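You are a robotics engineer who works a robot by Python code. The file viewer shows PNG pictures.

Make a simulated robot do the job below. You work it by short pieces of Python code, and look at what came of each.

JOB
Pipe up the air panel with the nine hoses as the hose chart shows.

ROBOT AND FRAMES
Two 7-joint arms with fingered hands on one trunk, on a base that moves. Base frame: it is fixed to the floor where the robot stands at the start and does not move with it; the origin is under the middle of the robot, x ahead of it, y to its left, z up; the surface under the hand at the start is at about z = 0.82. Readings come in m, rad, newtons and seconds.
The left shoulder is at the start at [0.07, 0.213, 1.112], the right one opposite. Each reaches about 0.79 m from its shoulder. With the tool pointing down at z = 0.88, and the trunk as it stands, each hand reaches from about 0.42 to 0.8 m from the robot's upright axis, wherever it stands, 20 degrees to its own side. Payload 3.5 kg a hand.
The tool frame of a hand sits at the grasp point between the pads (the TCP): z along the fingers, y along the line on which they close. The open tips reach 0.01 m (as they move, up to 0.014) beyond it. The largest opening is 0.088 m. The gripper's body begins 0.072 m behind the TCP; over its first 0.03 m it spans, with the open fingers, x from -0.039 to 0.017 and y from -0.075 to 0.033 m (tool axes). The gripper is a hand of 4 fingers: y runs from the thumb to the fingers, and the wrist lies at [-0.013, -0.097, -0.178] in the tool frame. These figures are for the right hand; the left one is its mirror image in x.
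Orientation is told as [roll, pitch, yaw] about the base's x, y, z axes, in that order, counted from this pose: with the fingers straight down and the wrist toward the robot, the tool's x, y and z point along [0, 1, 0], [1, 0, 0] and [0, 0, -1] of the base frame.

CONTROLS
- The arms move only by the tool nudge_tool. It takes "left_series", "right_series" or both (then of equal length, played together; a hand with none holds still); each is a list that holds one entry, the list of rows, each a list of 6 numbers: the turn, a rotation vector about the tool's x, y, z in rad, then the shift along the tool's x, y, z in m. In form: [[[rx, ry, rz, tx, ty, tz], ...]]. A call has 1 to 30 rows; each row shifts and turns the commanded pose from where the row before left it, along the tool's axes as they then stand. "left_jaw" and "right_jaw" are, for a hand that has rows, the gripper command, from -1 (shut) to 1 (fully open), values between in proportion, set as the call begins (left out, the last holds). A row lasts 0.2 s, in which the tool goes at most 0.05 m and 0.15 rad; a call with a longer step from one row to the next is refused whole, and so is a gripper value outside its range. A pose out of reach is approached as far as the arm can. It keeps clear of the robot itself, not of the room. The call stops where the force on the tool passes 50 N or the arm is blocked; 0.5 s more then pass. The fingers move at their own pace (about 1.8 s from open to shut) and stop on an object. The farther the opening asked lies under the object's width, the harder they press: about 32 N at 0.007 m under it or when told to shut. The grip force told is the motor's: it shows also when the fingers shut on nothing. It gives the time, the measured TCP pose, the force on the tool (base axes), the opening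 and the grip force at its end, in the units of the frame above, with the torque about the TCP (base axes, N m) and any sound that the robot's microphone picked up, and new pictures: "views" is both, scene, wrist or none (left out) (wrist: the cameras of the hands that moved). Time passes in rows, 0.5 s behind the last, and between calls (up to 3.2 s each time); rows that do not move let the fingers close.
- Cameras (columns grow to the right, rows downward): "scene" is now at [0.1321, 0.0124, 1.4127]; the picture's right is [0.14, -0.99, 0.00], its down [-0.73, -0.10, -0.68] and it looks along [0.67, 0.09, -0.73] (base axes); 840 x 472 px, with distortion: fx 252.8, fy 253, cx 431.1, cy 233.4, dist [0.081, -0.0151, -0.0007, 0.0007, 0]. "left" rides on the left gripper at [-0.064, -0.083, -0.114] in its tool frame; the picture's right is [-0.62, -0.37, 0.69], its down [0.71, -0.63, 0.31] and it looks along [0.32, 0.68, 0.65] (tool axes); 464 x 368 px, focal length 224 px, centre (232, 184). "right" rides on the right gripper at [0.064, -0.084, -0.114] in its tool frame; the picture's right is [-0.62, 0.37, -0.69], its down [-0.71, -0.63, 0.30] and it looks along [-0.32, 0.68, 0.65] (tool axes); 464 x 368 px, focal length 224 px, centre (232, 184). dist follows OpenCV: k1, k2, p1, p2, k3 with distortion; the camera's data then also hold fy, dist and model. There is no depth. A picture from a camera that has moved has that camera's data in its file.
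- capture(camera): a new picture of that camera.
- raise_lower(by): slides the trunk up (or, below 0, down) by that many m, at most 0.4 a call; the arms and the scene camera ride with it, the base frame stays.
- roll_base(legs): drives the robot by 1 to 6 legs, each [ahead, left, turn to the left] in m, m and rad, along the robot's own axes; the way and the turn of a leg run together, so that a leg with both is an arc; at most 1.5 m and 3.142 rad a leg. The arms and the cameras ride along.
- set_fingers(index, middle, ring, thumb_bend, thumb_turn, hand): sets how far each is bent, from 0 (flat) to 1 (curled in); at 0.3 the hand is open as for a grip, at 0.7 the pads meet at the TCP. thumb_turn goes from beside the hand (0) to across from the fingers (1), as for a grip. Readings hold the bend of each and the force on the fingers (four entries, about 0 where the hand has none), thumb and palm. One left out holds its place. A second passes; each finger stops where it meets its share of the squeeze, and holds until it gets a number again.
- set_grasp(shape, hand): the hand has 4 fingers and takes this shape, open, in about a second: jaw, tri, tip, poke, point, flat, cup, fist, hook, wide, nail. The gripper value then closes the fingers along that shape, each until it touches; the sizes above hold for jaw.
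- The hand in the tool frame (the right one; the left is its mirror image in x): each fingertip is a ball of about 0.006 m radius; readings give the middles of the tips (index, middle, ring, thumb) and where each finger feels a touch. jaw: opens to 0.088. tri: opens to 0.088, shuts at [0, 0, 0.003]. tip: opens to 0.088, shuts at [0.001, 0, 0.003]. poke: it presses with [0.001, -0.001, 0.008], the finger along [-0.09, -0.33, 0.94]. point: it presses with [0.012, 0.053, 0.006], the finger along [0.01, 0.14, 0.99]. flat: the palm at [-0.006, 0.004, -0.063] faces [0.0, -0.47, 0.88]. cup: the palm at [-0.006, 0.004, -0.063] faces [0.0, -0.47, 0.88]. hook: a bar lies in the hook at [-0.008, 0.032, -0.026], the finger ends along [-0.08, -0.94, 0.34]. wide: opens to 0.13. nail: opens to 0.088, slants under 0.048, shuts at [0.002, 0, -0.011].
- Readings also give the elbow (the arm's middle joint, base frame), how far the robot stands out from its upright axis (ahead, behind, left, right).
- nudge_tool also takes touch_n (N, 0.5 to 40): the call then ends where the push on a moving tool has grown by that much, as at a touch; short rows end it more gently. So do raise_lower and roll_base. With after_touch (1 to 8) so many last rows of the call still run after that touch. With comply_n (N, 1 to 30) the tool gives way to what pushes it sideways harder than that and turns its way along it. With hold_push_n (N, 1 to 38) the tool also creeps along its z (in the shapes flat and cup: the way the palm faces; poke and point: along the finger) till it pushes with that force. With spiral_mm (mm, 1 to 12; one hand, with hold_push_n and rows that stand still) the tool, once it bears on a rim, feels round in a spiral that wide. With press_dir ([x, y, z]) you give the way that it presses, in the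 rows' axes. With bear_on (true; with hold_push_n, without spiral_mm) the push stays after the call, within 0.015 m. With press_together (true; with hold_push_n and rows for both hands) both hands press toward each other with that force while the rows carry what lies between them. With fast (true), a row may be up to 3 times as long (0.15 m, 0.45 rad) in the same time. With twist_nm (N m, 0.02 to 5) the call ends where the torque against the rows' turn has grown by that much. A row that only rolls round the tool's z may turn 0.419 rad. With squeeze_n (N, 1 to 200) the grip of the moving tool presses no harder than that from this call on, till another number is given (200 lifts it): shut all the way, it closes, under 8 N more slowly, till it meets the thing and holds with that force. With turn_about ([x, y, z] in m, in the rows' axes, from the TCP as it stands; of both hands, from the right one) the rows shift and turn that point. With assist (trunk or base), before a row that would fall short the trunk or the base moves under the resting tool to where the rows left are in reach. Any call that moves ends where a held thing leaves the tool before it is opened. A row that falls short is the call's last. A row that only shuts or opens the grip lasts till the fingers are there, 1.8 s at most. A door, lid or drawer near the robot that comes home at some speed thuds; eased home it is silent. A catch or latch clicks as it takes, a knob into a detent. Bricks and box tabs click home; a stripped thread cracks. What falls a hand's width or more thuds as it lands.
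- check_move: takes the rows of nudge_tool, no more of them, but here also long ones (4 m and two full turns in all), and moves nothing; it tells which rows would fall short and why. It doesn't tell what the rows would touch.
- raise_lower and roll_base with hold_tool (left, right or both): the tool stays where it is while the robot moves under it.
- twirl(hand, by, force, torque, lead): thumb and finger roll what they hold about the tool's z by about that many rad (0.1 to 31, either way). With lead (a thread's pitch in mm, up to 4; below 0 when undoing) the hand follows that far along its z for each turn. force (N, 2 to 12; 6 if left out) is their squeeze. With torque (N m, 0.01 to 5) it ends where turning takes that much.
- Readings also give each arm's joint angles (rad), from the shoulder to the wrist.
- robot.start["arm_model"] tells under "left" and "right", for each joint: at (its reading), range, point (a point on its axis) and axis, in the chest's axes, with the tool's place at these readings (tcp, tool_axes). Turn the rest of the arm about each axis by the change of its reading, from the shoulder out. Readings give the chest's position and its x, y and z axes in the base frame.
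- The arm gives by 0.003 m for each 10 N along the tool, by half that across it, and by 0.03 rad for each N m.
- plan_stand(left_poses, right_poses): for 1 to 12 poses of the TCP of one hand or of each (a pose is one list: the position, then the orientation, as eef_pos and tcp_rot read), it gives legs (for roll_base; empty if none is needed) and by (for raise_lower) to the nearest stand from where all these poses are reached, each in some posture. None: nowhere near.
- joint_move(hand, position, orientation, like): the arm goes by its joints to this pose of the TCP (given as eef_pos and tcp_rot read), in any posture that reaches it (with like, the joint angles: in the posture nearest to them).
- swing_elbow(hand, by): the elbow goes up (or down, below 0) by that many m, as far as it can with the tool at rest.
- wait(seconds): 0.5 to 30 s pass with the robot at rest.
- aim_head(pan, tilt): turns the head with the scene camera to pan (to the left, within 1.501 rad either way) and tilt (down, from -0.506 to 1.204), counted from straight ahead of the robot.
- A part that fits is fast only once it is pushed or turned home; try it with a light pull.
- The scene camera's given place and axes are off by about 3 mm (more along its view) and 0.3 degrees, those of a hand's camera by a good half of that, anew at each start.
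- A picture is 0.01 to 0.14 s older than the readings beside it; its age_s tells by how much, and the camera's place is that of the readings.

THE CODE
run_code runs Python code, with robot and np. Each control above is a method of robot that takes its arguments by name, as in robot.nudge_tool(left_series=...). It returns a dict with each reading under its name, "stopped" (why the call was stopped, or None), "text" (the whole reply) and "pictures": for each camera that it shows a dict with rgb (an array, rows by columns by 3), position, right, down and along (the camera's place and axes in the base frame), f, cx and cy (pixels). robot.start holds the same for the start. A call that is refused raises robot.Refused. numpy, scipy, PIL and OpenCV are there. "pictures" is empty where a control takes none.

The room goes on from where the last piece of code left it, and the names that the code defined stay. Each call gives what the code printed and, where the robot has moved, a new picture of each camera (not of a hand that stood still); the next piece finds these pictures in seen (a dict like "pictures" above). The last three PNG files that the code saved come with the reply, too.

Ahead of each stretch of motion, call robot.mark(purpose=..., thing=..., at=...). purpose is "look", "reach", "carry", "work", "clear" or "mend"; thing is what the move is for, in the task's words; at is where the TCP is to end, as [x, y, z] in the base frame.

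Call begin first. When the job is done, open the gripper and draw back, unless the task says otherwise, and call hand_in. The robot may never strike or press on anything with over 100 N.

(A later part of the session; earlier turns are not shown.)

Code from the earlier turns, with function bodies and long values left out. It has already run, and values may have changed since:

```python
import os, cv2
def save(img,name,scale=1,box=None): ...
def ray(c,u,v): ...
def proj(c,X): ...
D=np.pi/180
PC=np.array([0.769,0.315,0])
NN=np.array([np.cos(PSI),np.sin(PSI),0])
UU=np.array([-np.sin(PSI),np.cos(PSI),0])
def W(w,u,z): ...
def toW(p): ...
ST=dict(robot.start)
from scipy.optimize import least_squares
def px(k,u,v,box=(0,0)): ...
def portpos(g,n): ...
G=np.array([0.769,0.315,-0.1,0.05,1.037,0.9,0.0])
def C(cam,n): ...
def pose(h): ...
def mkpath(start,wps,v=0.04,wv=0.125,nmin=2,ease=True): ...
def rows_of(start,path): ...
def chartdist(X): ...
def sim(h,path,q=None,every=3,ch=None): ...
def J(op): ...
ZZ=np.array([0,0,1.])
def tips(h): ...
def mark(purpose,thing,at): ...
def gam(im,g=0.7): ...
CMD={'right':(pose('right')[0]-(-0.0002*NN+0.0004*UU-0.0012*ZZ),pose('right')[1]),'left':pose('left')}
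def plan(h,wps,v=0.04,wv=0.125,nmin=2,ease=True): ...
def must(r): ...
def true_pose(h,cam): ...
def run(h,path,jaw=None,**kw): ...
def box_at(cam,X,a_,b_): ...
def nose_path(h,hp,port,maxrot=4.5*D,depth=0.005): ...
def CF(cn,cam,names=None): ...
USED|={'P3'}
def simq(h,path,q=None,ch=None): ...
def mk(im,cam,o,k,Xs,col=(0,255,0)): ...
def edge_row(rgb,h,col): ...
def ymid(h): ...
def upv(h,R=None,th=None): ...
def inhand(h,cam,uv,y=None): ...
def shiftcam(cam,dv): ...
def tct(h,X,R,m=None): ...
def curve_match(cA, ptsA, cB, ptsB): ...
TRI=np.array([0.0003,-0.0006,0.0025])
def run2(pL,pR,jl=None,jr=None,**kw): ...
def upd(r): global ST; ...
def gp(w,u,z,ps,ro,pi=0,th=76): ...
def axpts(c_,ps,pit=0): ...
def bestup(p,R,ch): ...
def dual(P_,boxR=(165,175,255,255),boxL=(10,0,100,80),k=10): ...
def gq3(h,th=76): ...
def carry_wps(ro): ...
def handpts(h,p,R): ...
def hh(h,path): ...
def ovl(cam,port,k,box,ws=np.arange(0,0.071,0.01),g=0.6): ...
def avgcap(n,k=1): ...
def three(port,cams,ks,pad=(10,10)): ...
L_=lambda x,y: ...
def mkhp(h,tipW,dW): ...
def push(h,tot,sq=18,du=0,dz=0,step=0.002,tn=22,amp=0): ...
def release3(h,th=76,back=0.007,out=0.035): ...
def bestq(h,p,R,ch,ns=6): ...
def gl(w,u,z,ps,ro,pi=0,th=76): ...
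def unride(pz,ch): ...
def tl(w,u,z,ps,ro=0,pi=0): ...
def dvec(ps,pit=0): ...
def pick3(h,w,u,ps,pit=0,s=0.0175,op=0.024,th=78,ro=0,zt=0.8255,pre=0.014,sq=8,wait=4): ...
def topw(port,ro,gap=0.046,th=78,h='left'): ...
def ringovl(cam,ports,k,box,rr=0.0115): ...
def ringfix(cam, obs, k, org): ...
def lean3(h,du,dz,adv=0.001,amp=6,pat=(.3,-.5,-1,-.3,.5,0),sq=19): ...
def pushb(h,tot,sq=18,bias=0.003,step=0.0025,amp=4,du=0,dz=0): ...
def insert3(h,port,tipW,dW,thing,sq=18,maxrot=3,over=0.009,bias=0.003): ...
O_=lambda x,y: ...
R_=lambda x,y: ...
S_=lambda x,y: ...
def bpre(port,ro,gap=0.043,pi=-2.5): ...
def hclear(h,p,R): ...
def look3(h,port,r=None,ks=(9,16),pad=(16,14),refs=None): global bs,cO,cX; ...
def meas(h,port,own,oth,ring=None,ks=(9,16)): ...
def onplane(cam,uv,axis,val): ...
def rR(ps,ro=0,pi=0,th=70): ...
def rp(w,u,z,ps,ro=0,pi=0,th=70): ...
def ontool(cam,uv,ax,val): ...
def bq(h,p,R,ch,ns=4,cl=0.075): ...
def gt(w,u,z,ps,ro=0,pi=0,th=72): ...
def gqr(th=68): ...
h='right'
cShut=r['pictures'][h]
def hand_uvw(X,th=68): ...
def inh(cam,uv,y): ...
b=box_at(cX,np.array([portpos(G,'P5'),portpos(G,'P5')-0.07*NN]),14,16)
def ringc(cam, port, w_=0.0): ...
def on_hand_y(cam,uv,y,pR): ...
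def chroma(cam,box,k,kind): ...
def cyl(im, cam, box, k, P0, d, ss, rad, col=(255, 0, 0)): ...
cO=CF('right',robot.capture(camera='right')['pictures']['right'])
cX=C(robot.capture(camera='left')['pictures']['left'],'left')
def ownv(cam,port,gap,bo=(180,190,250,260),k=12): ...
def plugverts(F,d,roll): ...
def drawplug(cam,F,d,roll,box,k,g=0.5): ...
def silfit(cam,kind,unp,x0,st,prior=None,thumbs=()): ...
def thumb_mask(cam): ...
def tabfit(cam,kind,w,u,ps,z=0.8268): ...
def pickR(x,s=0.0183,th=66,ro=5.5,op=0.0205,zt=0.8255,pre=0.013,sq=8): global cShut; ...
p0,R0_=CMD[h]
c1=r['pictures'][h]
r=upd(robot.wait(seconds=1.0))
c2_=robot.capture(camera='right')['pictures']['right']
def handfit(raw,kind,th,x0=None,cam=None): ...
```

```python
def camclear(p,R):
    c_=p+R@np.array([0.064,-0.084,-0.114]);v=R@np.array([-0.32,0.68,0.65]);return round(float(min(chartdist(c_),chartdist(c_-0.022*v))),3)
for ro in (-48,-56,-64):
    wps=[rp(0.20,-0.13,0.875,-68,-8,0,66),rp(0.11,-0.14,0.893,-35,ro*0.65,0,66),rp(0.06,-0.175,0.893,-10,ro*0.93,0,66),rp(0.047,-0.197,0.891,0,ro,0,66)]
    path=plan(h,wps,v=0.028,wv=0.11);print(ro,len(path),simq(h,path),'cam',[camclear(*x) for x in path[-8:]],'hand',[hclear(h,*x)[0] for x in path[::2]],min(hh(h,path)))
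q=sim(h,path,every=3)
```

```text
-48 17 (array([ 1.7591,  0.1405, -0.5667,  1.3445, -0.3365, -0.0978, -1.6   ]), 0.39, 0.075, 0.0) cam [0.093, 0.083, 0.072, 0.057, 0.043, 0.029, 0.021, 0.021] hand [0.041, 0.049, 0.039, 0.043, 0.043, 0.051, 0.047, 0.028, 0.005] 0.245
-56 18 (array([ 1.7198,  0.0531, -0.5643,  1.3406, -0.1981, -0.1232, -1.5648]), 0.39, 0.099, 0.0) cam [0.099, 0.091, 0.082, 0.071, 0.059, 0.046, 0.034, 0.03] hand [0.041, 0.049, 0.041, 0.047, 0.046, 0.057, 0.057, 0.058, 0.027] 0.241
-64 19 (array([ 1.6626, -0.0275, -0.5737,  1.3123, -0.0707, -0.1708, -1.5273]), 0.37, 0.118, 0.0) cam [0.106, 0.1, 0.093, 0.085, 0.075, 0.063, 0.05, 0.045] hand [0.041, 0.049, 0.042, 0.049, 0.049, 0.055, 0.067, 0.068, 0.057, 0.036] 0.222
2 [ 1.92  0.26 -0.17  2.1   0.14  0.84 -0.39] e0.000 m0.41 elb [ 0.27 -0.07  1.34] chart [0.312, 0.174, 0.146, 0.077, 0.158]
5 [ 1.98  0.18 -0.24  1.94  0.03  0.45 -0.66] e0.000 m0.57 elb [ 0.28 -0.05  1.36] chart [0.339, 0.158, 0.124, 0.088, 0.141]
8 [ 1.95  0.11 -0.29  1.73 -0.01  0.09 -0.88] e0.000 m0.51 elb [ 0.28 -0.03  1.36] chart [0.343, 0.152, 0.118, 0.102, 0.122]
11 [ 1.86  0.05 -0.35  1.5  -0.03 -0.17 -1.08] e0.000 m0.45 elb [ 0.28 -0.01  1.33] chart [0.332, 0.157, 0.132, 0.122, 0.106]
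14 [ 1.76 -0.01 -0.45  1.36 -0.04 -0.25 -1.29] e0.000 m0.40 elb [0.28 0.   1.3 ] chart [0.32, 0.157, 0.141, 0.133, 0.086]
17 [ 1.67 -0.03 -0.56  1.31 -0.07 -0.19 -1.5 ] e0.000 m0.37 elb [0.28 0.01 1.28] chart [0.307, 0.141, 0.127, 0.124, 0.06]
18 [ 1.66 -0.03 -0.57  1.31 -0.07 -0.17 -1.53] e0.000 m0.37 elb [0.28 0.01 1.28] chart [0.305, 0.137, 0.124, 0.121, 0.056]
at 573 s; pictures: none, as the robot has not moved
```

```python
ro=-62
wps=[rp(0.20,-0.13,0.875,-68,-8,0,66),rp(0.11,-0.14,0.893,-35,ro*0.65,0,66),rp(0.062,-0.175,0.893,-10,ro*0.93,0,66),rp(0.048,-0.1958,0.8907,0,ro,0,66)]
r=run(h,plan(h,wps,v=0.028,wv=0.11),views='wrist');must(r);gqr(66)
def lookR(port,r=None,gap=0.015):
    global cO,cX,b
    cO=CF('right',(r or robot.capture(camera='right'))['pictures']['right']);cX=C(robot.capture(camera='left')['pictures']['left'],'left')
    im=cv2.resize(gam(cO['rgb'][190:300,180:270],0.5),None,fx=9,fy=9,interpolation=cv2.INTER_CUBIC);im=cyl(im,cO,np.array([180,190]),9,portpos(G,port)-gap*NN,NN,[-0.0445,-0.038,-0.014],[0.004,0.0073,0.0073]);save(mk(im,cO,(180,190),9,[portpos(G,port)]),'a.png')
    b=box_at(cX,np.array([portpos(G,port),portpos(G,port)-0.06*NN]),10,12);print(b);save(ovl(cX,port,22,b,ws=np.arange(0,0.051,0.01)),'b.png')
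lookR('P9',r)
```

```text
right W[ 0.0474 -0.1914  0.8921] F[0.8, -0.1, -0.3] w0.0047 grip5.6 stop=None err [-1.4  2.   0.8] 0.006 
   q [ 1.67 -0.02 -0.59  1.33 -0.12 -0.14 -1.52] elb [0.28 0.01 1.28] chart [0.309, 0.134, 0.119, 0.117, 0.053] chestz 1.2778
   contact-tip (out,fwd) I,M,T [(-1.2, 1.2), (3.9, 1.2), (1.0, 0.8)] ff [5.1, 1.4, 0.0, 0.0, 6.4, 0.0] w 0.0047 grip 5.6
   tips (fwd,y,up) [[-6.4, 11.2, -4.6], [6.5, 8.5, 2.2], [-0.1, -10.6, -0.5]] contacts [[-5.2, 6.3, -3.4], [7.7, 5.8, -1.7], [0.7, -6.7, -1.5]]
  refs ['P9'] camfix right [ 0.8 -0.5  0.2  0.8  1.1 -0.4] [ 0.08 -0.05]
(271, 172, 311, 210)
at 577 s; pictures: scene, right, a.png, b.png
```

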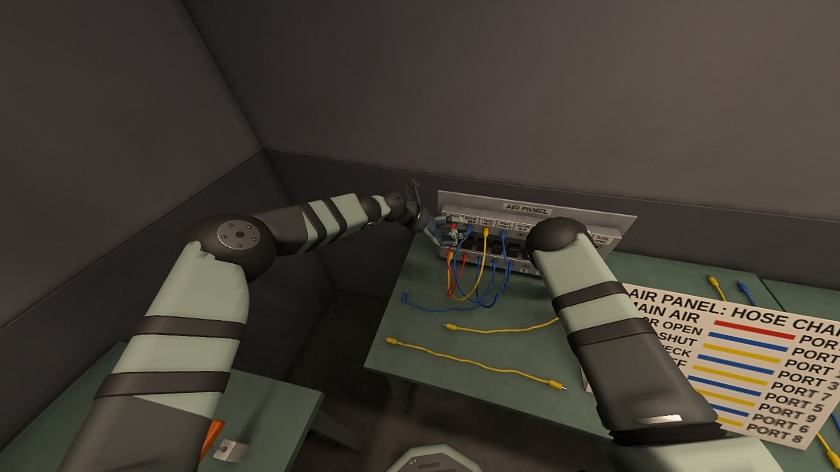

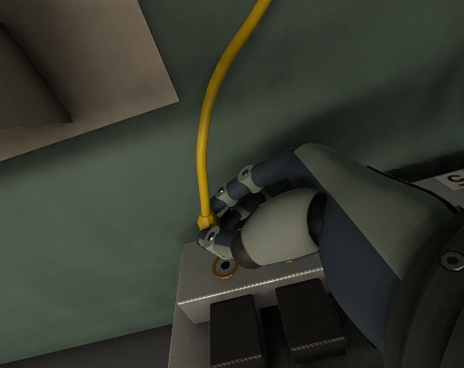

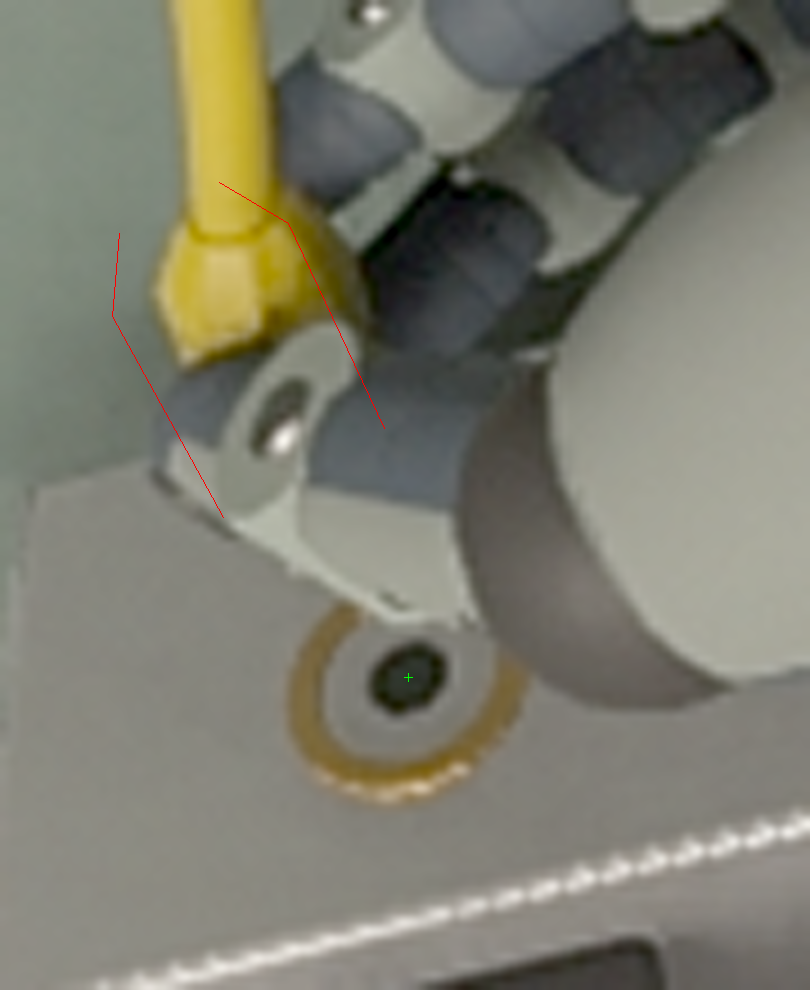

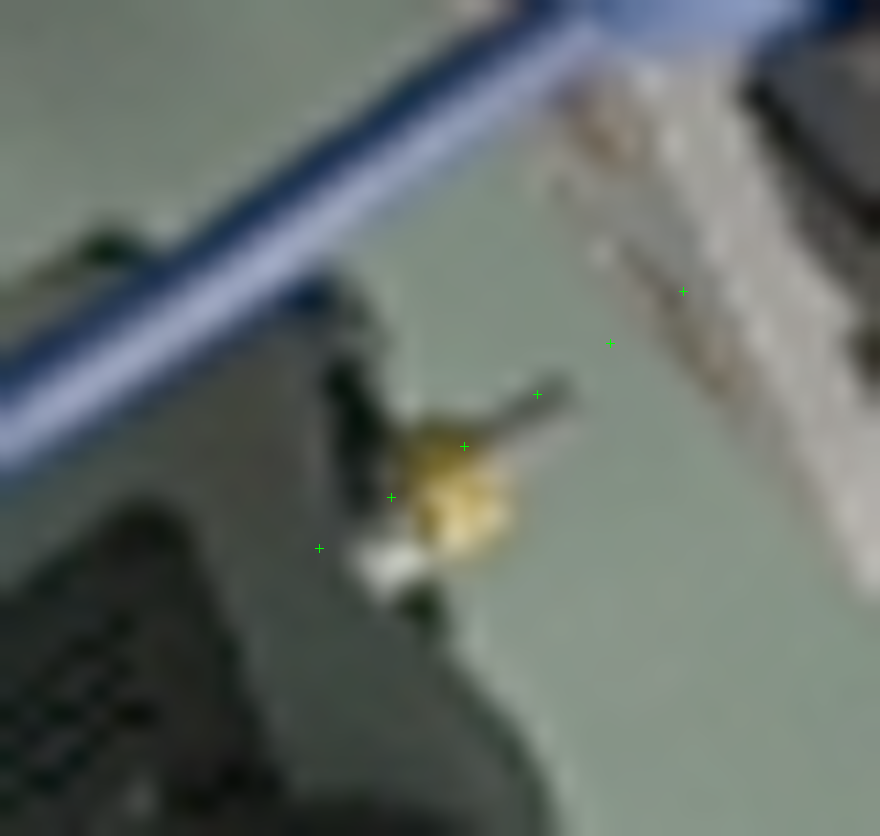

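```python
bo=np.array((190,200,230,240))
def big(cam,box,k,g=0.6): return cv2.resize(gam(cam['rgb'][box[1]:box[3],box[0]:box[2]],g),None,fx=k,fy=k,interpolation=cv2.INTER_CUBIC)
def ydiff(cam,box,k):
    a_=cam['rgb'][box[1]:box[3],box[0]:box[2]].astype(np.float32);m=cv2.resize(a_[...,0]-a_[...,2],None,fx=k,fy=k,interpolation=cv2.INTER_CUBIC);m=np.clip(m/np.percentile(m,99),0,1)**0.6
    return np.repeat((m*255).astype(np.uint8)[...,None],3,2).copy()
save(np.hstack([big(cO,bo,20),ydiff(cO,bo,20)]),'a.png')
bx=np.array((283,170,315,202));save(np.hstack([mk(big(cX,bx,26,0.9),cX,bx[:2],26,[portpos(G,n)+s_*0.0115*UU for n in ('P8','P9') for s_ in (-1,1)]),chroma(cX,bx,26,'gray')]),'b.png')
```

```text
at 577 s; pictures: a.png, b.png
```

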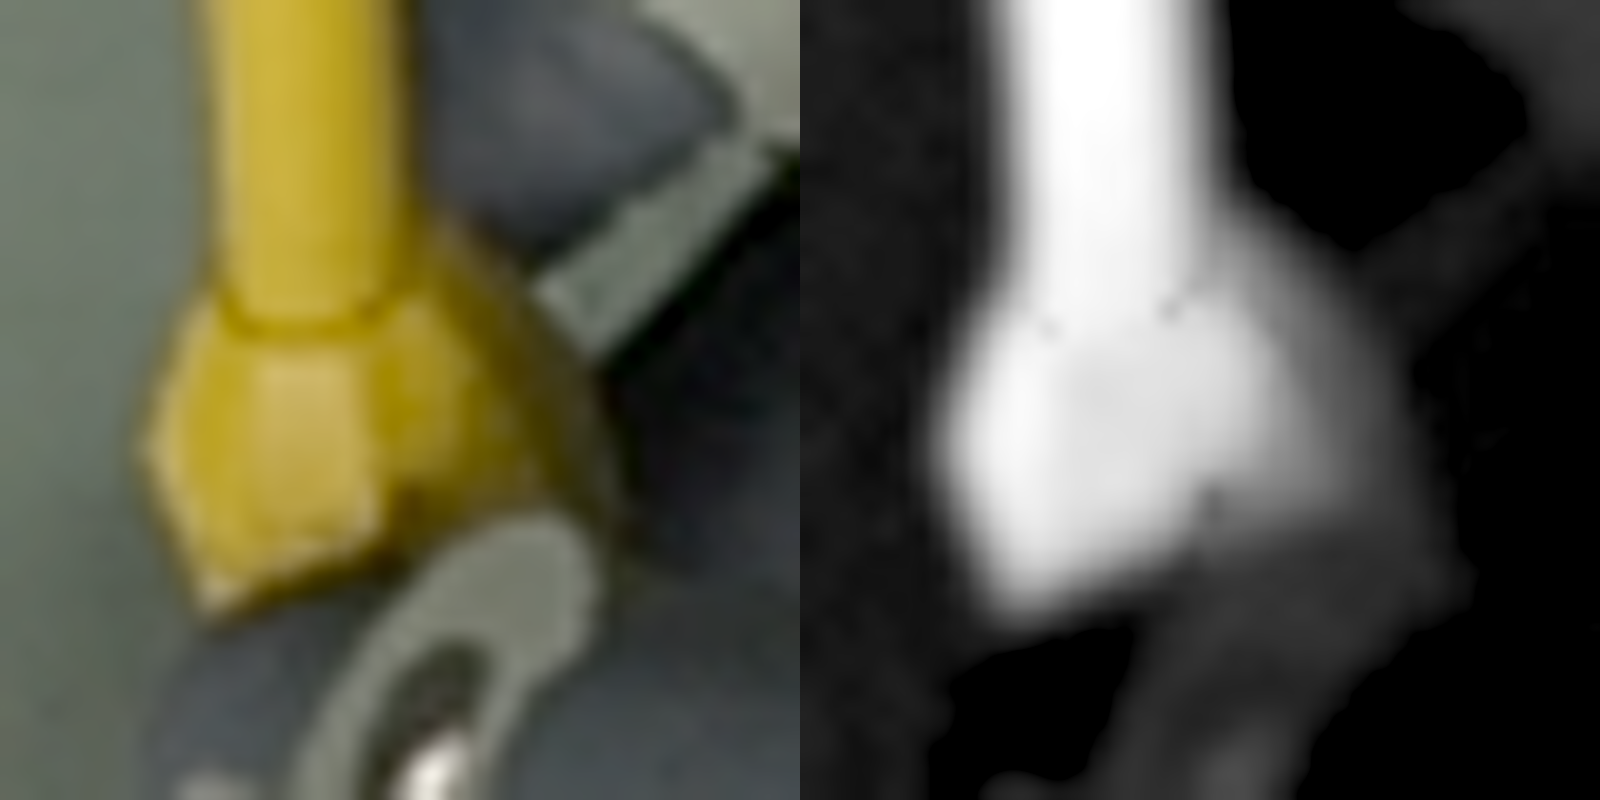

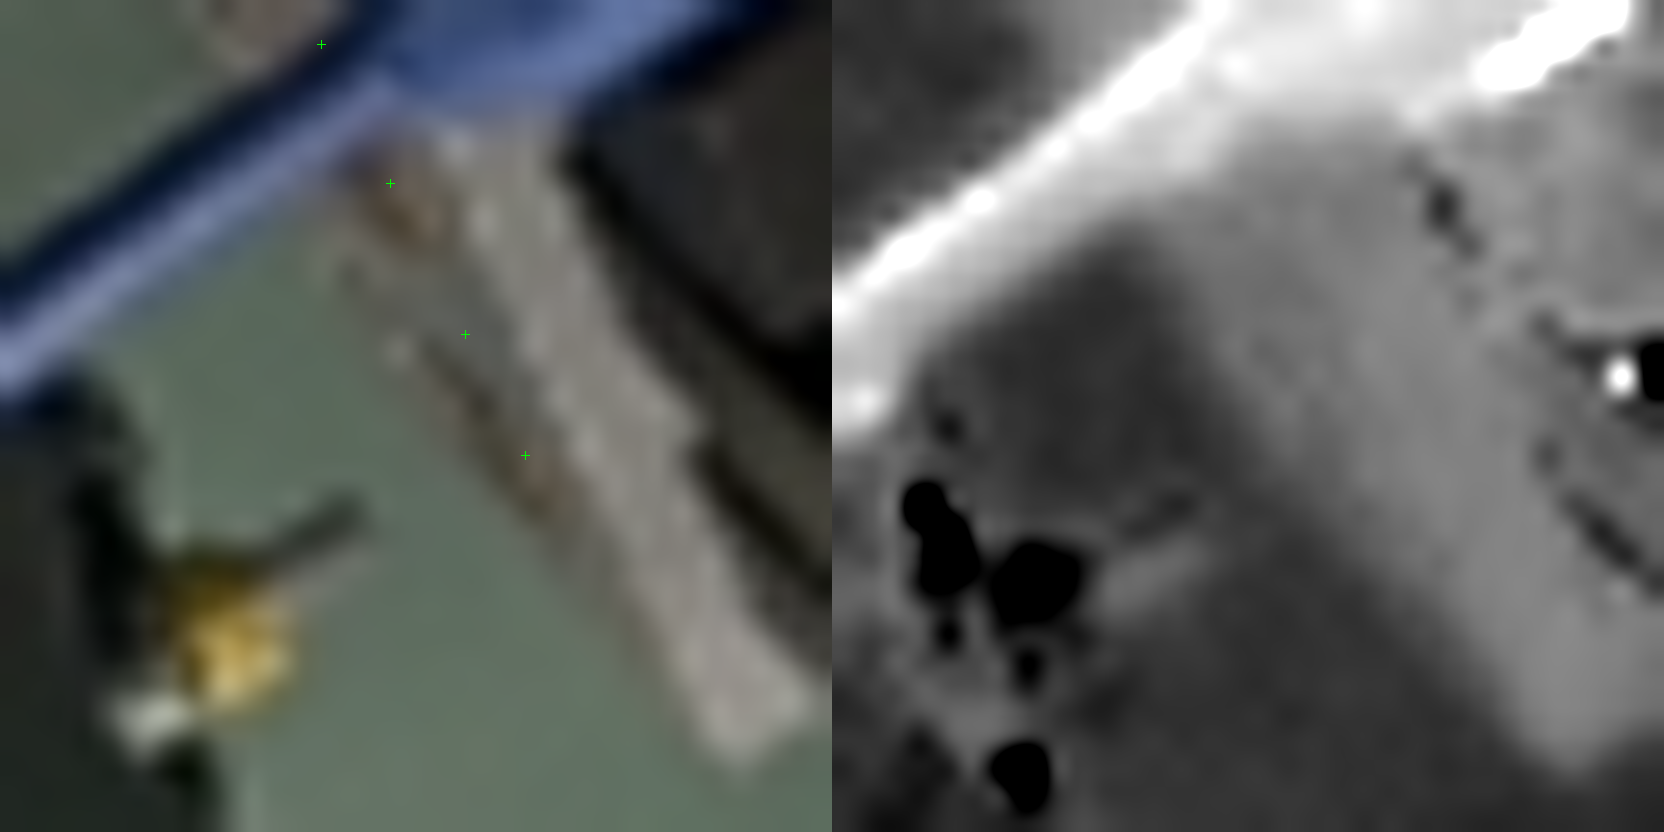

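```python
def axfit(port,joint,ledge,redge,side=None,dpx=(0.7,1.9),kO=20,kX=26,wc=1.0,show=True):
    p,R=pose('right');pt,Rt=true_pose('right',cO);T=np.array(ST['right_fingertips'])[[0,1,3]]@Rt.T+pt;ff=np.array(ST['right_finger forces'])[[0,1,4]];P0=portpos(G,port)
    def unp(x):
        d=NN+x[3]*UU+x[4]*ZZ;return P0-x[0]*NN+x[1]*UU+x[2]*ZZ,d/np.linalg.norm(d)
    def rr(uv):
        d=ray(cO,*px(kO,*uv,bo[:2]));return d[1] if isinstance(d,tuple) else d
    def res(x):
        tp,d=unp(x);o=list((proj(cO,np.array([tp-0.0445*d]))[0]-px(kO,*joint,bo[:2]))/0.7)
        for pts,sg in ((ledge,1),(redge,-1)):
            for uv in pts:
                v=rr(uv);n=np.cross(v,d);n/=np.linalg.norm(n);o.append((abs((cO['position']-tp)@n)-0.0073-x[5])/0.00025)
        if side:
            for s_,uv in side: o+=list((proj(cX,np.array([tp-s_*d]))[0]+dpx-px(kX,*uv,bx[:2]))/0.55)
        v=T-tp;s=v@d;r_=np.linalg.norm(v-np.outer(s,d),axis=1)*1000;want=np.array([10.2,11.3,11.85])-0.25*(ff-[4.6,2.1,6.8])-0.3*np.maximum(0,-s*1000-38.5)
        return np.r_[o,wc*(r_-want)/0.7,x[5]/0.0003,x[3]/0.3,x[4]/0.3]
    s=least_squares(res,[0.015,0,0,0,0,0],x_scale=[1e-3]*3+[.03,.03,1e-3]);x=s.x;cov=np.linalg.inv(s.jac.T@s.jac)
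    tp,d=unp(x);print('tip (gap,du,dz) mm',np.round(x[:3]*1000,1),'+-',np.round(np.sqrt(np.diag(cov))[:3]*1000,1),'yaw,pitch',np.round(x[3:5]/D,1),'+-',np.round(np.sqrt(np.diag(cov))[3:5]/D,1),'res',np.round(s.fun,1))
    th=66*D;B=np.stack([[-np.sin(th),0,np.cos(th)],[0,1,0],[-np.cos(th),0,-np.sin(th)]],1);print('in hand tip',np.round((Rt.T@(tp-pt)-TRI*[1,0,1])@B*1000,1),'dir',np.round(Rt.T@d@B/D,1))
    if show:
        a_=cyl(big(cO,bo,kO),cO,bo,kO,tp,d,[-0.0445,-0.038,-0.014],[0.004,0.0073,0.0073]);ims=[a_]
        if side: ims.append(cv2.resize(cyl(big(cX,bx,kX,0.9),cX,bx-np.r_[dpx,dpx],kX,tp,d,[-0.024,-0.014,-0.014,0],[0.0073,0.0073,0.003,0.003]),(a_.shape[0],a_.shape[0])))
        save(np.hstack(ims),'a.png')
    return toW(tp),toW(PC+d)
E=dict(joint=(312,265),ledge=[(140,462),(203,610)],redge=[(592,370),(648,560)])
axfit('P9',**E,show=False)
axfit('P9',**E,side=[(0.001,(366,531)),(0.014,(266,596))],wc=0.01,show=False)
tw,dw=axfit('P9',**E,side=[(0.001,(366,531)),(0.014,(266,596))])
```

```text
tip (gap,du,dz) mm [14.4 -0.7 -5.6] +- [3.2 1.4 6.5] yaw,pitch [-6.5 -7.9] +- [ 2.8 11.4] res [ 0.1 -0.1  0.2  0.2  0.3  0.   1.  -0.1  0.6  0.9 -0.4 -0.5]
in hand tip [ 32.2   2.9 -11. ] dir [56.4  3.7 -9.6]
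tip (gap,du,dz) mm [14.2  0.2 -1.8] +- [1.  1.  1.6] yaw,pitch [-5.4 -3.4] +- [1.5 2.5] res [ 0.1  0.   0.2  0.   0.4 -0.1  0.3 -0.4 -0.4  0.5  0.   0.  -0.   0.6 -0.3 -0.2]
in hand tip [32.4 -0.1 -8.4] dir [56.9  0.2 -6.6]
tip (gap,du,dz) mm [13.8 -0.3 -2.5] +- [0.8 0.9 1.5] yaw,pitch [-5.7 -3. ] +- [1.5 2.4] res [ 0.1 -0.6  0.4  0.   0.3  0.   0.4 -0.7 -0.3  0.1  1.3 -0.   0.2  0.8 -0.3 -0.2]
in hand tip [32.9  0.3 -9.1] dir [56.9 -0.3 -6.7]
at 577 s; pictures: a.png
```

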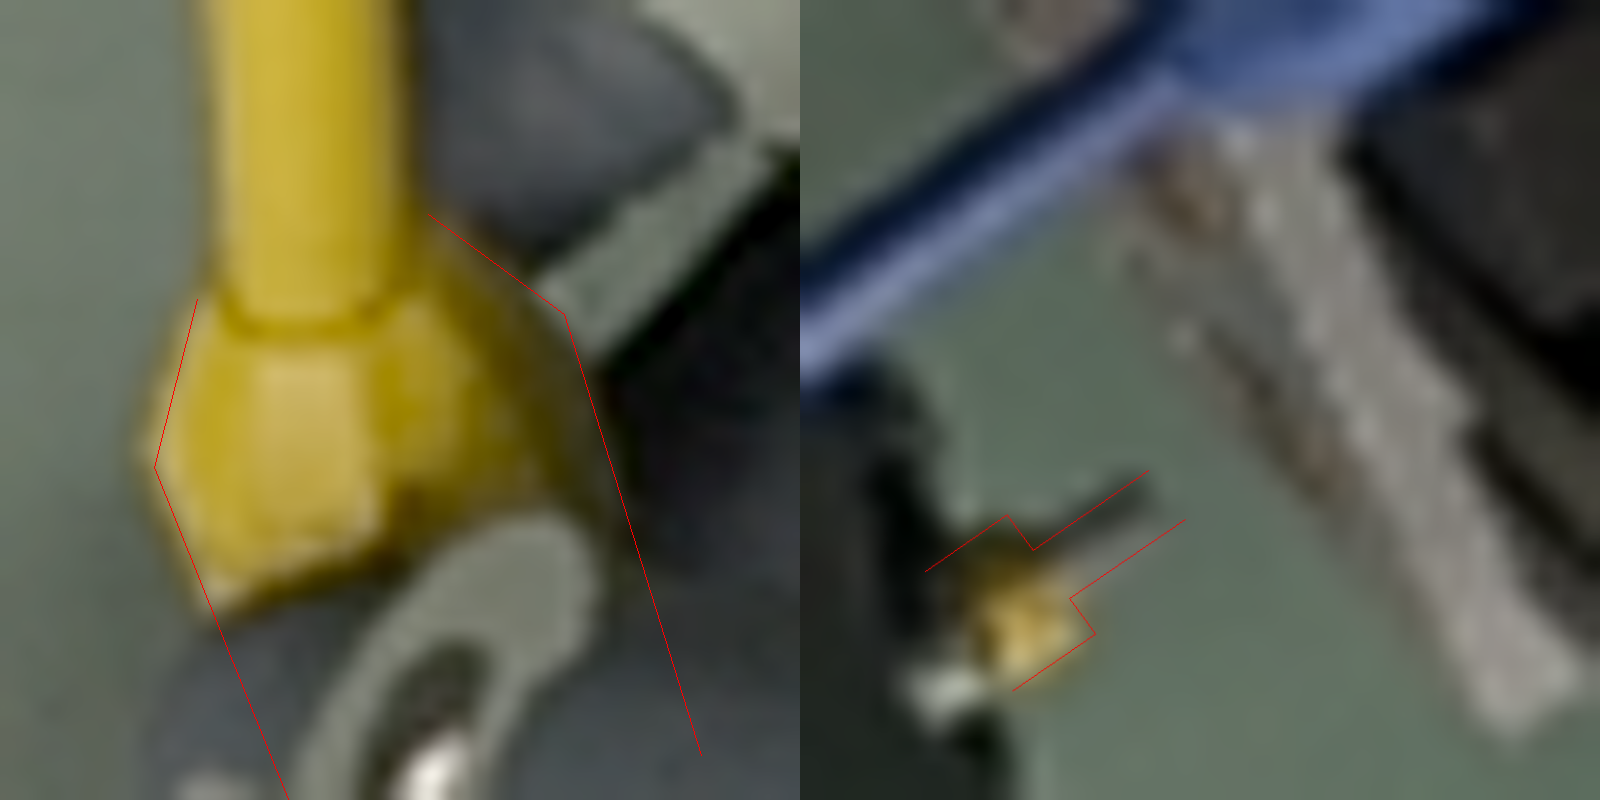

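```python
tw=np.array([0.014,-0.2001,0.8862]);dw=np.array([-1,-0.095,-0.053])
hp=mkhp('right',tw,dw);pth=nose_path('right',hp,'P9',maxrot=3*D,depth=0.005);print([camclear(*x) for x in pth],simq('right',pth))
hp,ok=insert3('right','P9',tw,dw,'yellow hose for port 9');gqr(66);print(ok)
lookR('P9',gap=-0.014)
```

```text
[0.039, 0.036, 0.034, 0.035, 0.037, 0.038, 0.039] (array([ 1.6488, -0.0064, -0.6098,  1.3099, -0.1359, -0.0512, -1.5786]), 0.38, 0.109, 0.0)
T [-0.0262  0.0011  0.0232] d [-0.862 -0.001  0.507]
right W[ 0.0319 -0.194   0.8922] F[-1.3, 0.7, -0.1] w0.0047 grip6.0 stop=None err [ 1.1  1.2 -0.1] 0.005 
   q [ 1.66 -0.01 -0.61  1.33 -0.14 -0.04 -1.58] elb [0.28 0.01 1.28] chart [0.304, 0.126, 0.111, 0.112, 0.055] chestz 1.2778
   gq3 (out,fwd) [(0.4, -1.1), (4.6, 2.2), (1.3, -0.9)] ff [5.6, 2.2, 0.0, 0.0, 6.3, 0.0] tips [[8.0, 11.2, 4.1], [-7.5, 9.1, 2.9], [0.6, -10.6, 2.9]] w 0.0047 grip 6.0
tip now [-0.0024 -0.1994  0.8881]
right W[ 0.0163 -0.1946  0.8929] F[-13.3, 3.5, -3.2] w0.0053 grip18.0 stop=None err [ 5.3  1.9 -2.2] 0.007 
   q [ 1.63  0.02 -0.62  1.22 -0.15 -0.11 -1.57] elb [ 0.27 -0.01  1.27] chart [0.293, 0.123, 0.113, 0.116, 0.066] chestz 1.2779
   >> heard: snap
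   extra: ['heard: snap']
F w,u,z [13.5971  2.0636 -3.2   ]
   gq3 (out,fwd) [(-1.4, -1.6), (4.5, 3.6), (0.8, 2.1)] ff [12.6, 10.1, 0.0, 0.0, 18.4, 0.0] tips [[6.3, 10.6, 4.5], [-4.4, 9.5, 3.2], [0.8, -8.9, 1.9]] w 0.0053 grip 18.0
tip now [-0.018  -0.2003  0.8886]
   contact-tip (out,fwd) I,M,T [(-2.1, 0.5), (5.8, -0.3), (1.9, -1.2)] ff [12.6, 10.1, 0.0, 0.0, 18.4, 0.0] w 0.0053 grip 18.0
   tips (fwd,y,up) [[-4.7, 10.6, -4.3], [4.6, 9.5, 1.3], [-0.7, -8.9, 0.3]] contacts [[-4.2, 7.9, -2.2], [4.3, 7.7, -4.5], [-1.9, -5.7, -1.5]]
True
  refs [] 
(272, 173, 312, 211)
at 582 s; pictures: scene, right, left, a.png, b.png
```

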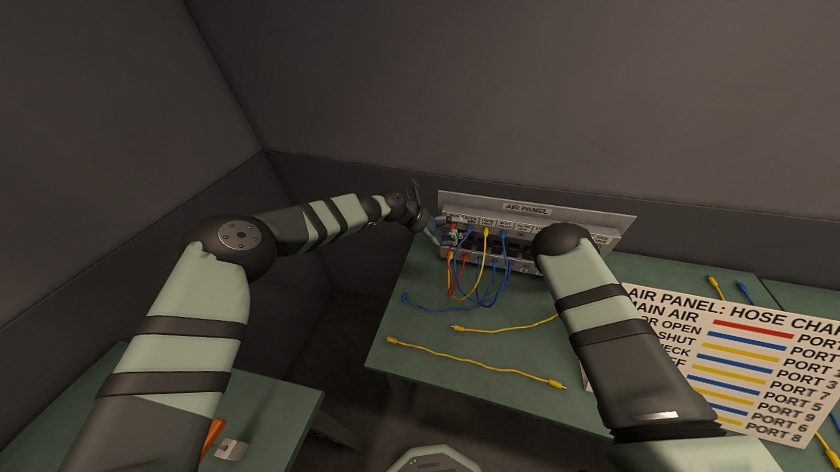

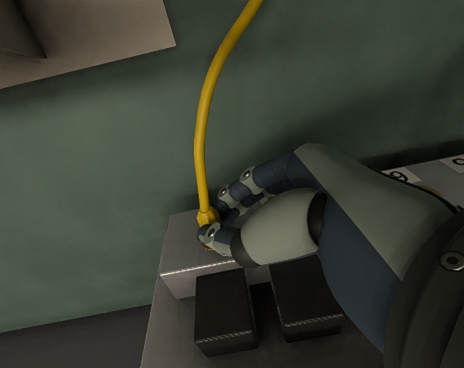

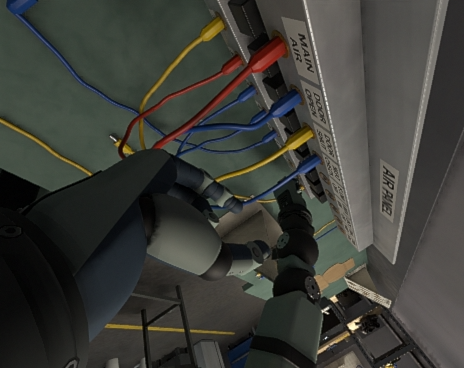

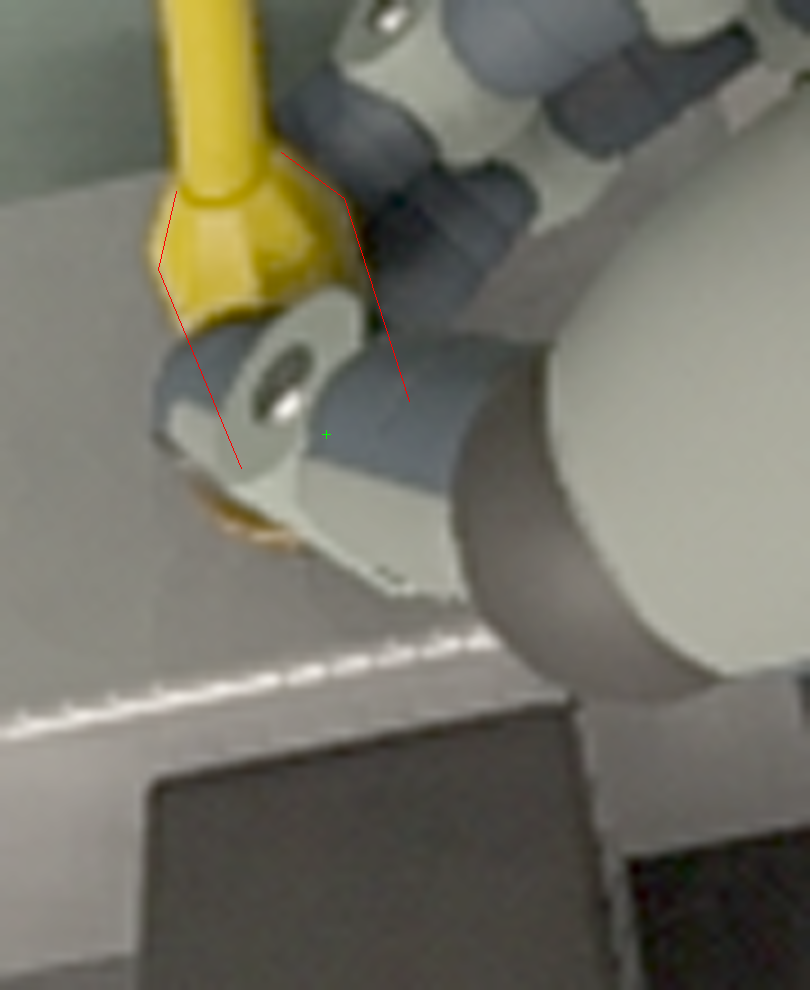

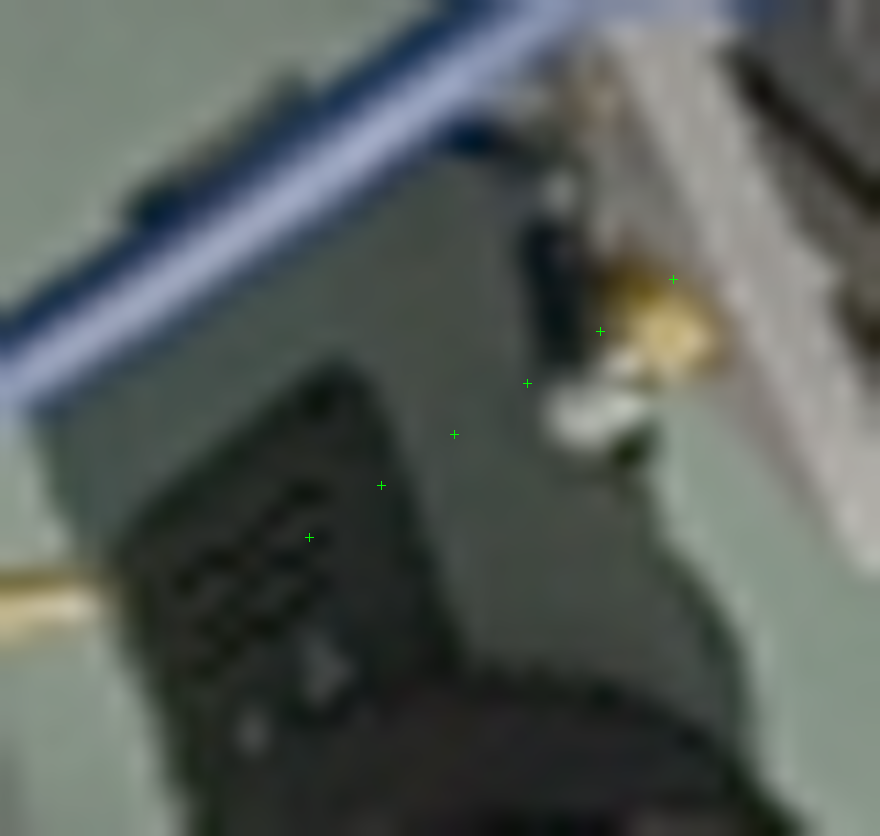

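```python
addused=lambda n:(USED.append(n) if isinstance(USED,list) else USED.add(n));addused('P9')
def silfit(cam,kind,unp,x0,st,prior=None,thumbs=()):
    F,d,ro=unp(x0);V=proj(cam,plugverts(F,d,ro));box=np.array([int(V[:,0].min())-7,int(V[:,1].min())-7,int(V[:,0].max())+8,int(V[:,1].max())+8]);box=np.clip(box,0,[464,368,464,368])
    a_=cam['rgb'][box[1]:box[3],box[0]:box[2]].astype(np.float32)
    if kind=='yellow': m=((a_[...,0]+a_[...,1])/2-a_[...,2])/(a_.mean(2)+12);lo,hi=0.25,0.85
    else: m=(a_[...,2]-a_[...,0])/(a_.mean(2)+10);lo,hi=0.12,0.62
    m=np.clip((m-lo)/(hi-lo),0,1);yy,xx=np.mgrid[box[1]:box[3],box[0]:box[2]];P_=np.stack([xx,yy],-1).astype(float)
    def sd(x):
        V=proj(cam,plugverts(*unp(x)));H=V[cv2.convexHull(V.astype(np.float32),returnPoints=False)[:,0]];c_=H.mean(0);E=np.roll(H,-1,0)-H;N_=np.stack([E[:,1],-E[:,0]],1);N_/=np.linalg.norm(N_,axis=1)[:,None]+1e-9
        N_*=np.sign(((H-c_)*N_).sum(1))[:,None];return (np.einsum('yxk,ek->yxe',P_,N_)-(H*N_).sum(1)).max(2)
    def seg(A_,B_):
        t=np.clip(((P_-A_)@(B_-A_))/((B_-A_)@(B_-A_)+1e-9),0,1);return np.linalg.norm(P_-A_-t[...,None]*(B_-A_),axis=2)
    x=np.array(x0,float)
    for it in range(3):
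        F,d,ro=unp(x);J_=proj(cam,np.array([F-0.031*d,F-0.06*d]));sc=224/((F-cam['position'])@cam['along'])
        wt=(seg(J_[0],J_[1])>0.0056*sc).astype(float)
        for A_,B_,r_ in thumbs: wt*=seg(np.array(A_,float),np.array(B_,float))>r_
        f_=lambda z:np.r_[(wt*(np.clip(0.5-sd(x+z*st)/1.6,0,1)-m)).ravel(),prior(x+z*st) if prior else []]
        s=least_squares(f_,np.zeros(len(x)),loss='soft_l1',f_scale=0.4,jac=lambda z:np.stack([(f_(z+0.5*e)-f_(z-0.5*e)) for e in np.eye(len(x))],1));x=x+s.x*st
    k=int(min(16,800/(box[2]-box[0])));im=drawplug(cam,*unp(x),box,k);wv=cv2.resize((m*(0.4+0.6*wt)*255+(1-wt)*40).clip(0,255).astype(np.uint8),None,fx=k,fy=k,interpolation=cv2.INTER_NEAREST)
    return x,s.cost,np.hstack([im,np.repeat(wv[...,None],3,2)])
cY=C(c2_,'right');j_=onplane(cY,(97,294),2,0.8268);f_=onplane(cY,(128,350),2,0.8268);ps0=np.degrees(np.arctan2(f_[1]-j_[1],j_[0]-f_[0]));print(j_,f_,ps0)
F0=toW(W(*j_)+0.0305*dvec(ps0));xY=tabfit(cY,'yellow',F0[0],F0[1],ps0)
def above(x,z,s=0.0183,th=66,ro=5.5): X=toW(W(x[0],x[1],z)-s*dvec(x[2]));return rp(X[0],X[1],z,x[2],ro,0,th)
rel=release3('right',120)
wps=[rp(0.085,-0.135,0.925,-20,-45,0,64),rp(0.20,-0.105,0.915,-60,-15,0,66),rp(0.295,-0.115,0.885,-88,2,0,66),above(xY,0.853)]
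path=mkpath(rel[-1],wps,v=0.04,wv=0.125);print(len(path));q=sim('right',rel+path,every=3);print([hclear('right',*x)[0] for x in path[::2]],[camclear(*x) for x in rel+path[:5]])
q=sim('right',[above(xY,0.83)],q=q,every=1);print(robot.check_move(right_series=[rows_of(CMD['right'],rel+path+[above(xY,0.83)])])['text'][:200])
```

```text
[ 0.3107 -0.1118  0.8268] [ 0.3136 -0.1451  0.8268] -95.03212989207728
front face [  0.3139  -0.1421 -95.8422  23.2019] cost 24.3
19
2 [ 1.63 -0.   -0.61  1.25 -0.14 -0.09 -1.57] e0.000 m0.40 elb [ 0.28 -0.    1.27] chart [0.298, 0.126, 0.116, 0.118, 0.063]
5 [ 1.74 -0.08 -0.58  1.38 -0.13 -0.11 -1.51] e0.000 m0.32 elb [0.28 0.02 1.3 ] chart [0.336, 0.162, 0.138, 0.132, 0.068]
8 [ 1.88 -0.03 -0.47  1.51 -0.15 -0.14 -1.29] e0.000 m0.37 elb [0.29 0.01 1.34] chart [0.357, 0.171, 0.14, 0.124, 0.089]
11 [ 1.99  0.01 -0.37  1.73 -0.11  0.05 -1.04] e0.000 m0.41 elb [ 0.29 -0.    1.37] chart [0.375, 0.177, 0.136, 0.113, 0.121]
14 [ 2.06  0.05 -0.29  1.97 -0.05  0.33 -0.75] e0.000 m0.45 elb [ 0.3  -0.01  1.39] chart [0.384, 0.19, 0.15, 0.107, 0.159]
17 [ 2.05  0.07 -0.22  2.2   0.09  0.68 -0.36] e0.000 m0.32 elb [ 0.29 -0.02  1.39] chart [0.378, 0.213, 0.179, 0.096, 0.191]
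20 [ 1.74 -0.17 -0.03  2.34  0.88  0.9   0.86] e0.000 m0.18 elb [0.3  0.06 1.3 ] chart [0.366, 0.286, 0.229, 0.086, 0.224]
23 [ 1.43 -0.3  -0.01  2.22  1.22  0.71  1.5 ] e0.000 m0.10 elb [0.33 0.09 1.21] chart [0.358, 0.307, 0.241, 0.077, 0.225]
[0.059, 0.075, 0.072, 0.066, 0.068, 0.068, 0.069, 0.07, 0.064, 0.052] [0.048, 0.047, 0.046, 0.048, 0.057, 0.061, 0.071, 0.081, 0.089, 0.098]
0 [ 1.37 -0.29 -0.03  2.13  1.2   0.71  1.45] e0.000 m0.12 elb [0.33 0.08 1.19] chart [0.349, 0.299, 0.232, 0.074, 0.219]
every row is in reach
right fingertips at the last pose, as now bent (base frame): [[0.466, 0.227, 0.827], [0.463, 0.218, 0.832], [0.445, 0.231, 0.89], [0.445, 0.227, 0.829]]
at 582 s; pictures: scene, a.png
```

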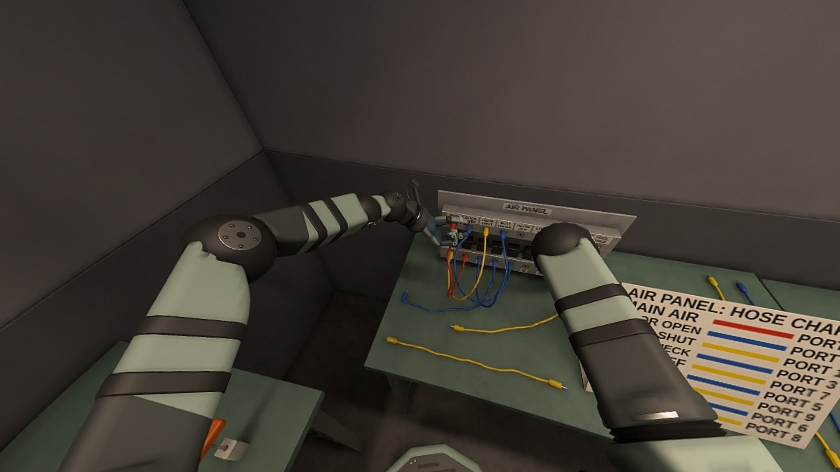

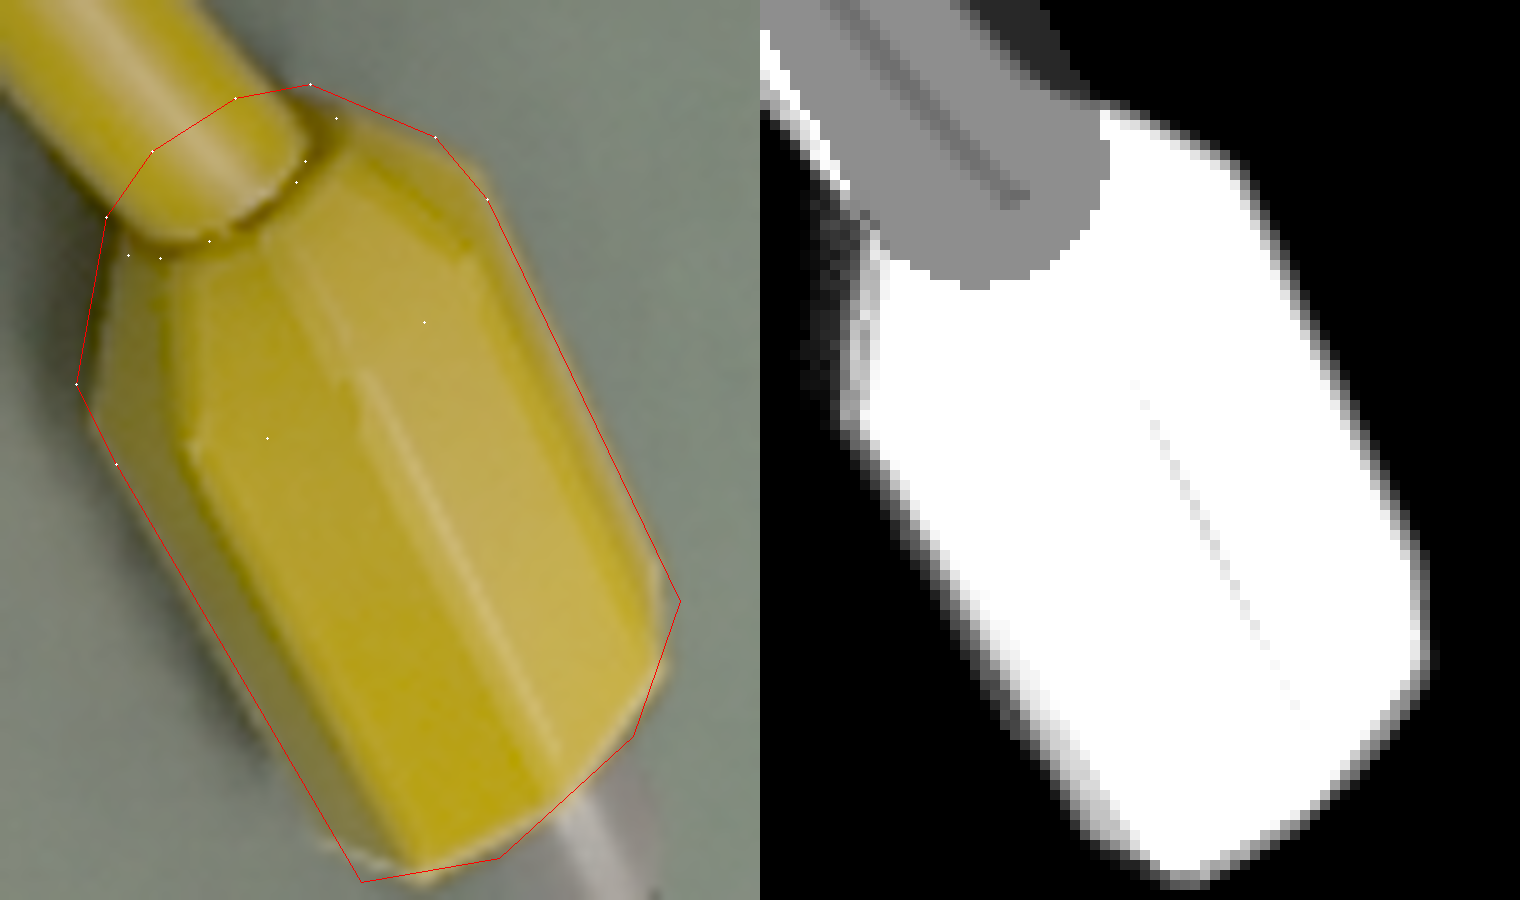

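```python
mark('clear','yellow hose for port 9',rel[-1][0]);must(run('right',rel,jaw=J(0.0215)))
wps[-1]=above(xY,0.848,s=0.0178,th=67,ro=7)
mark('reach','yellow hose for port 8',wps[-1][0]);r=run('right',plan('right',wps),views='wrist');must(r)
cB=C(r['pictures']['right'],'right');x=tabfit(cB,'yellow',*xY[:3]);print(np.round(toW(tips('right'))[[0,1,3]],4))
```

```text
right W[ 0.0292 -0.1643  0.9158] F[0.1, 0.6, -0.9] w0.0213 grip0.0 stop=None err [-2.3 -0.6  0.5] 0.009 
   q [ 1.72 -0.09 -0.6   1.39 -0.12 -0.07 -1.55] elb [0.28 0.02 1.3 ] chart [0.333, 0.158, 0.135, 0.13, 0.065] chestz 1.2772
right W[ 0.3106 -0.1221  0.8503] F[-0.1, 0.0, -0.3] w0.0216 grip0.0 stop=None err [-1.1  1.7 -0.2] 0.003 
   q [ 1.38 -0.29 -0.    2.22  1.32  0.73  1.6 ] elb [0.33 0.09 1.19] chart [0.349, 0.307, 0.24, 0.075, 0.224] chestz 1.2738
front face [  0.3131  -0.1425 -93.9754  -0.5442] cost 5.4
[[ 0.2928 -0.1185  0.8474]
 [ 0.2938 -0.1313  0.8516]
 [ 0.3276 -0.1201  0.845 ]]
at 587 s; pictures: scene, right, left, a.png
```

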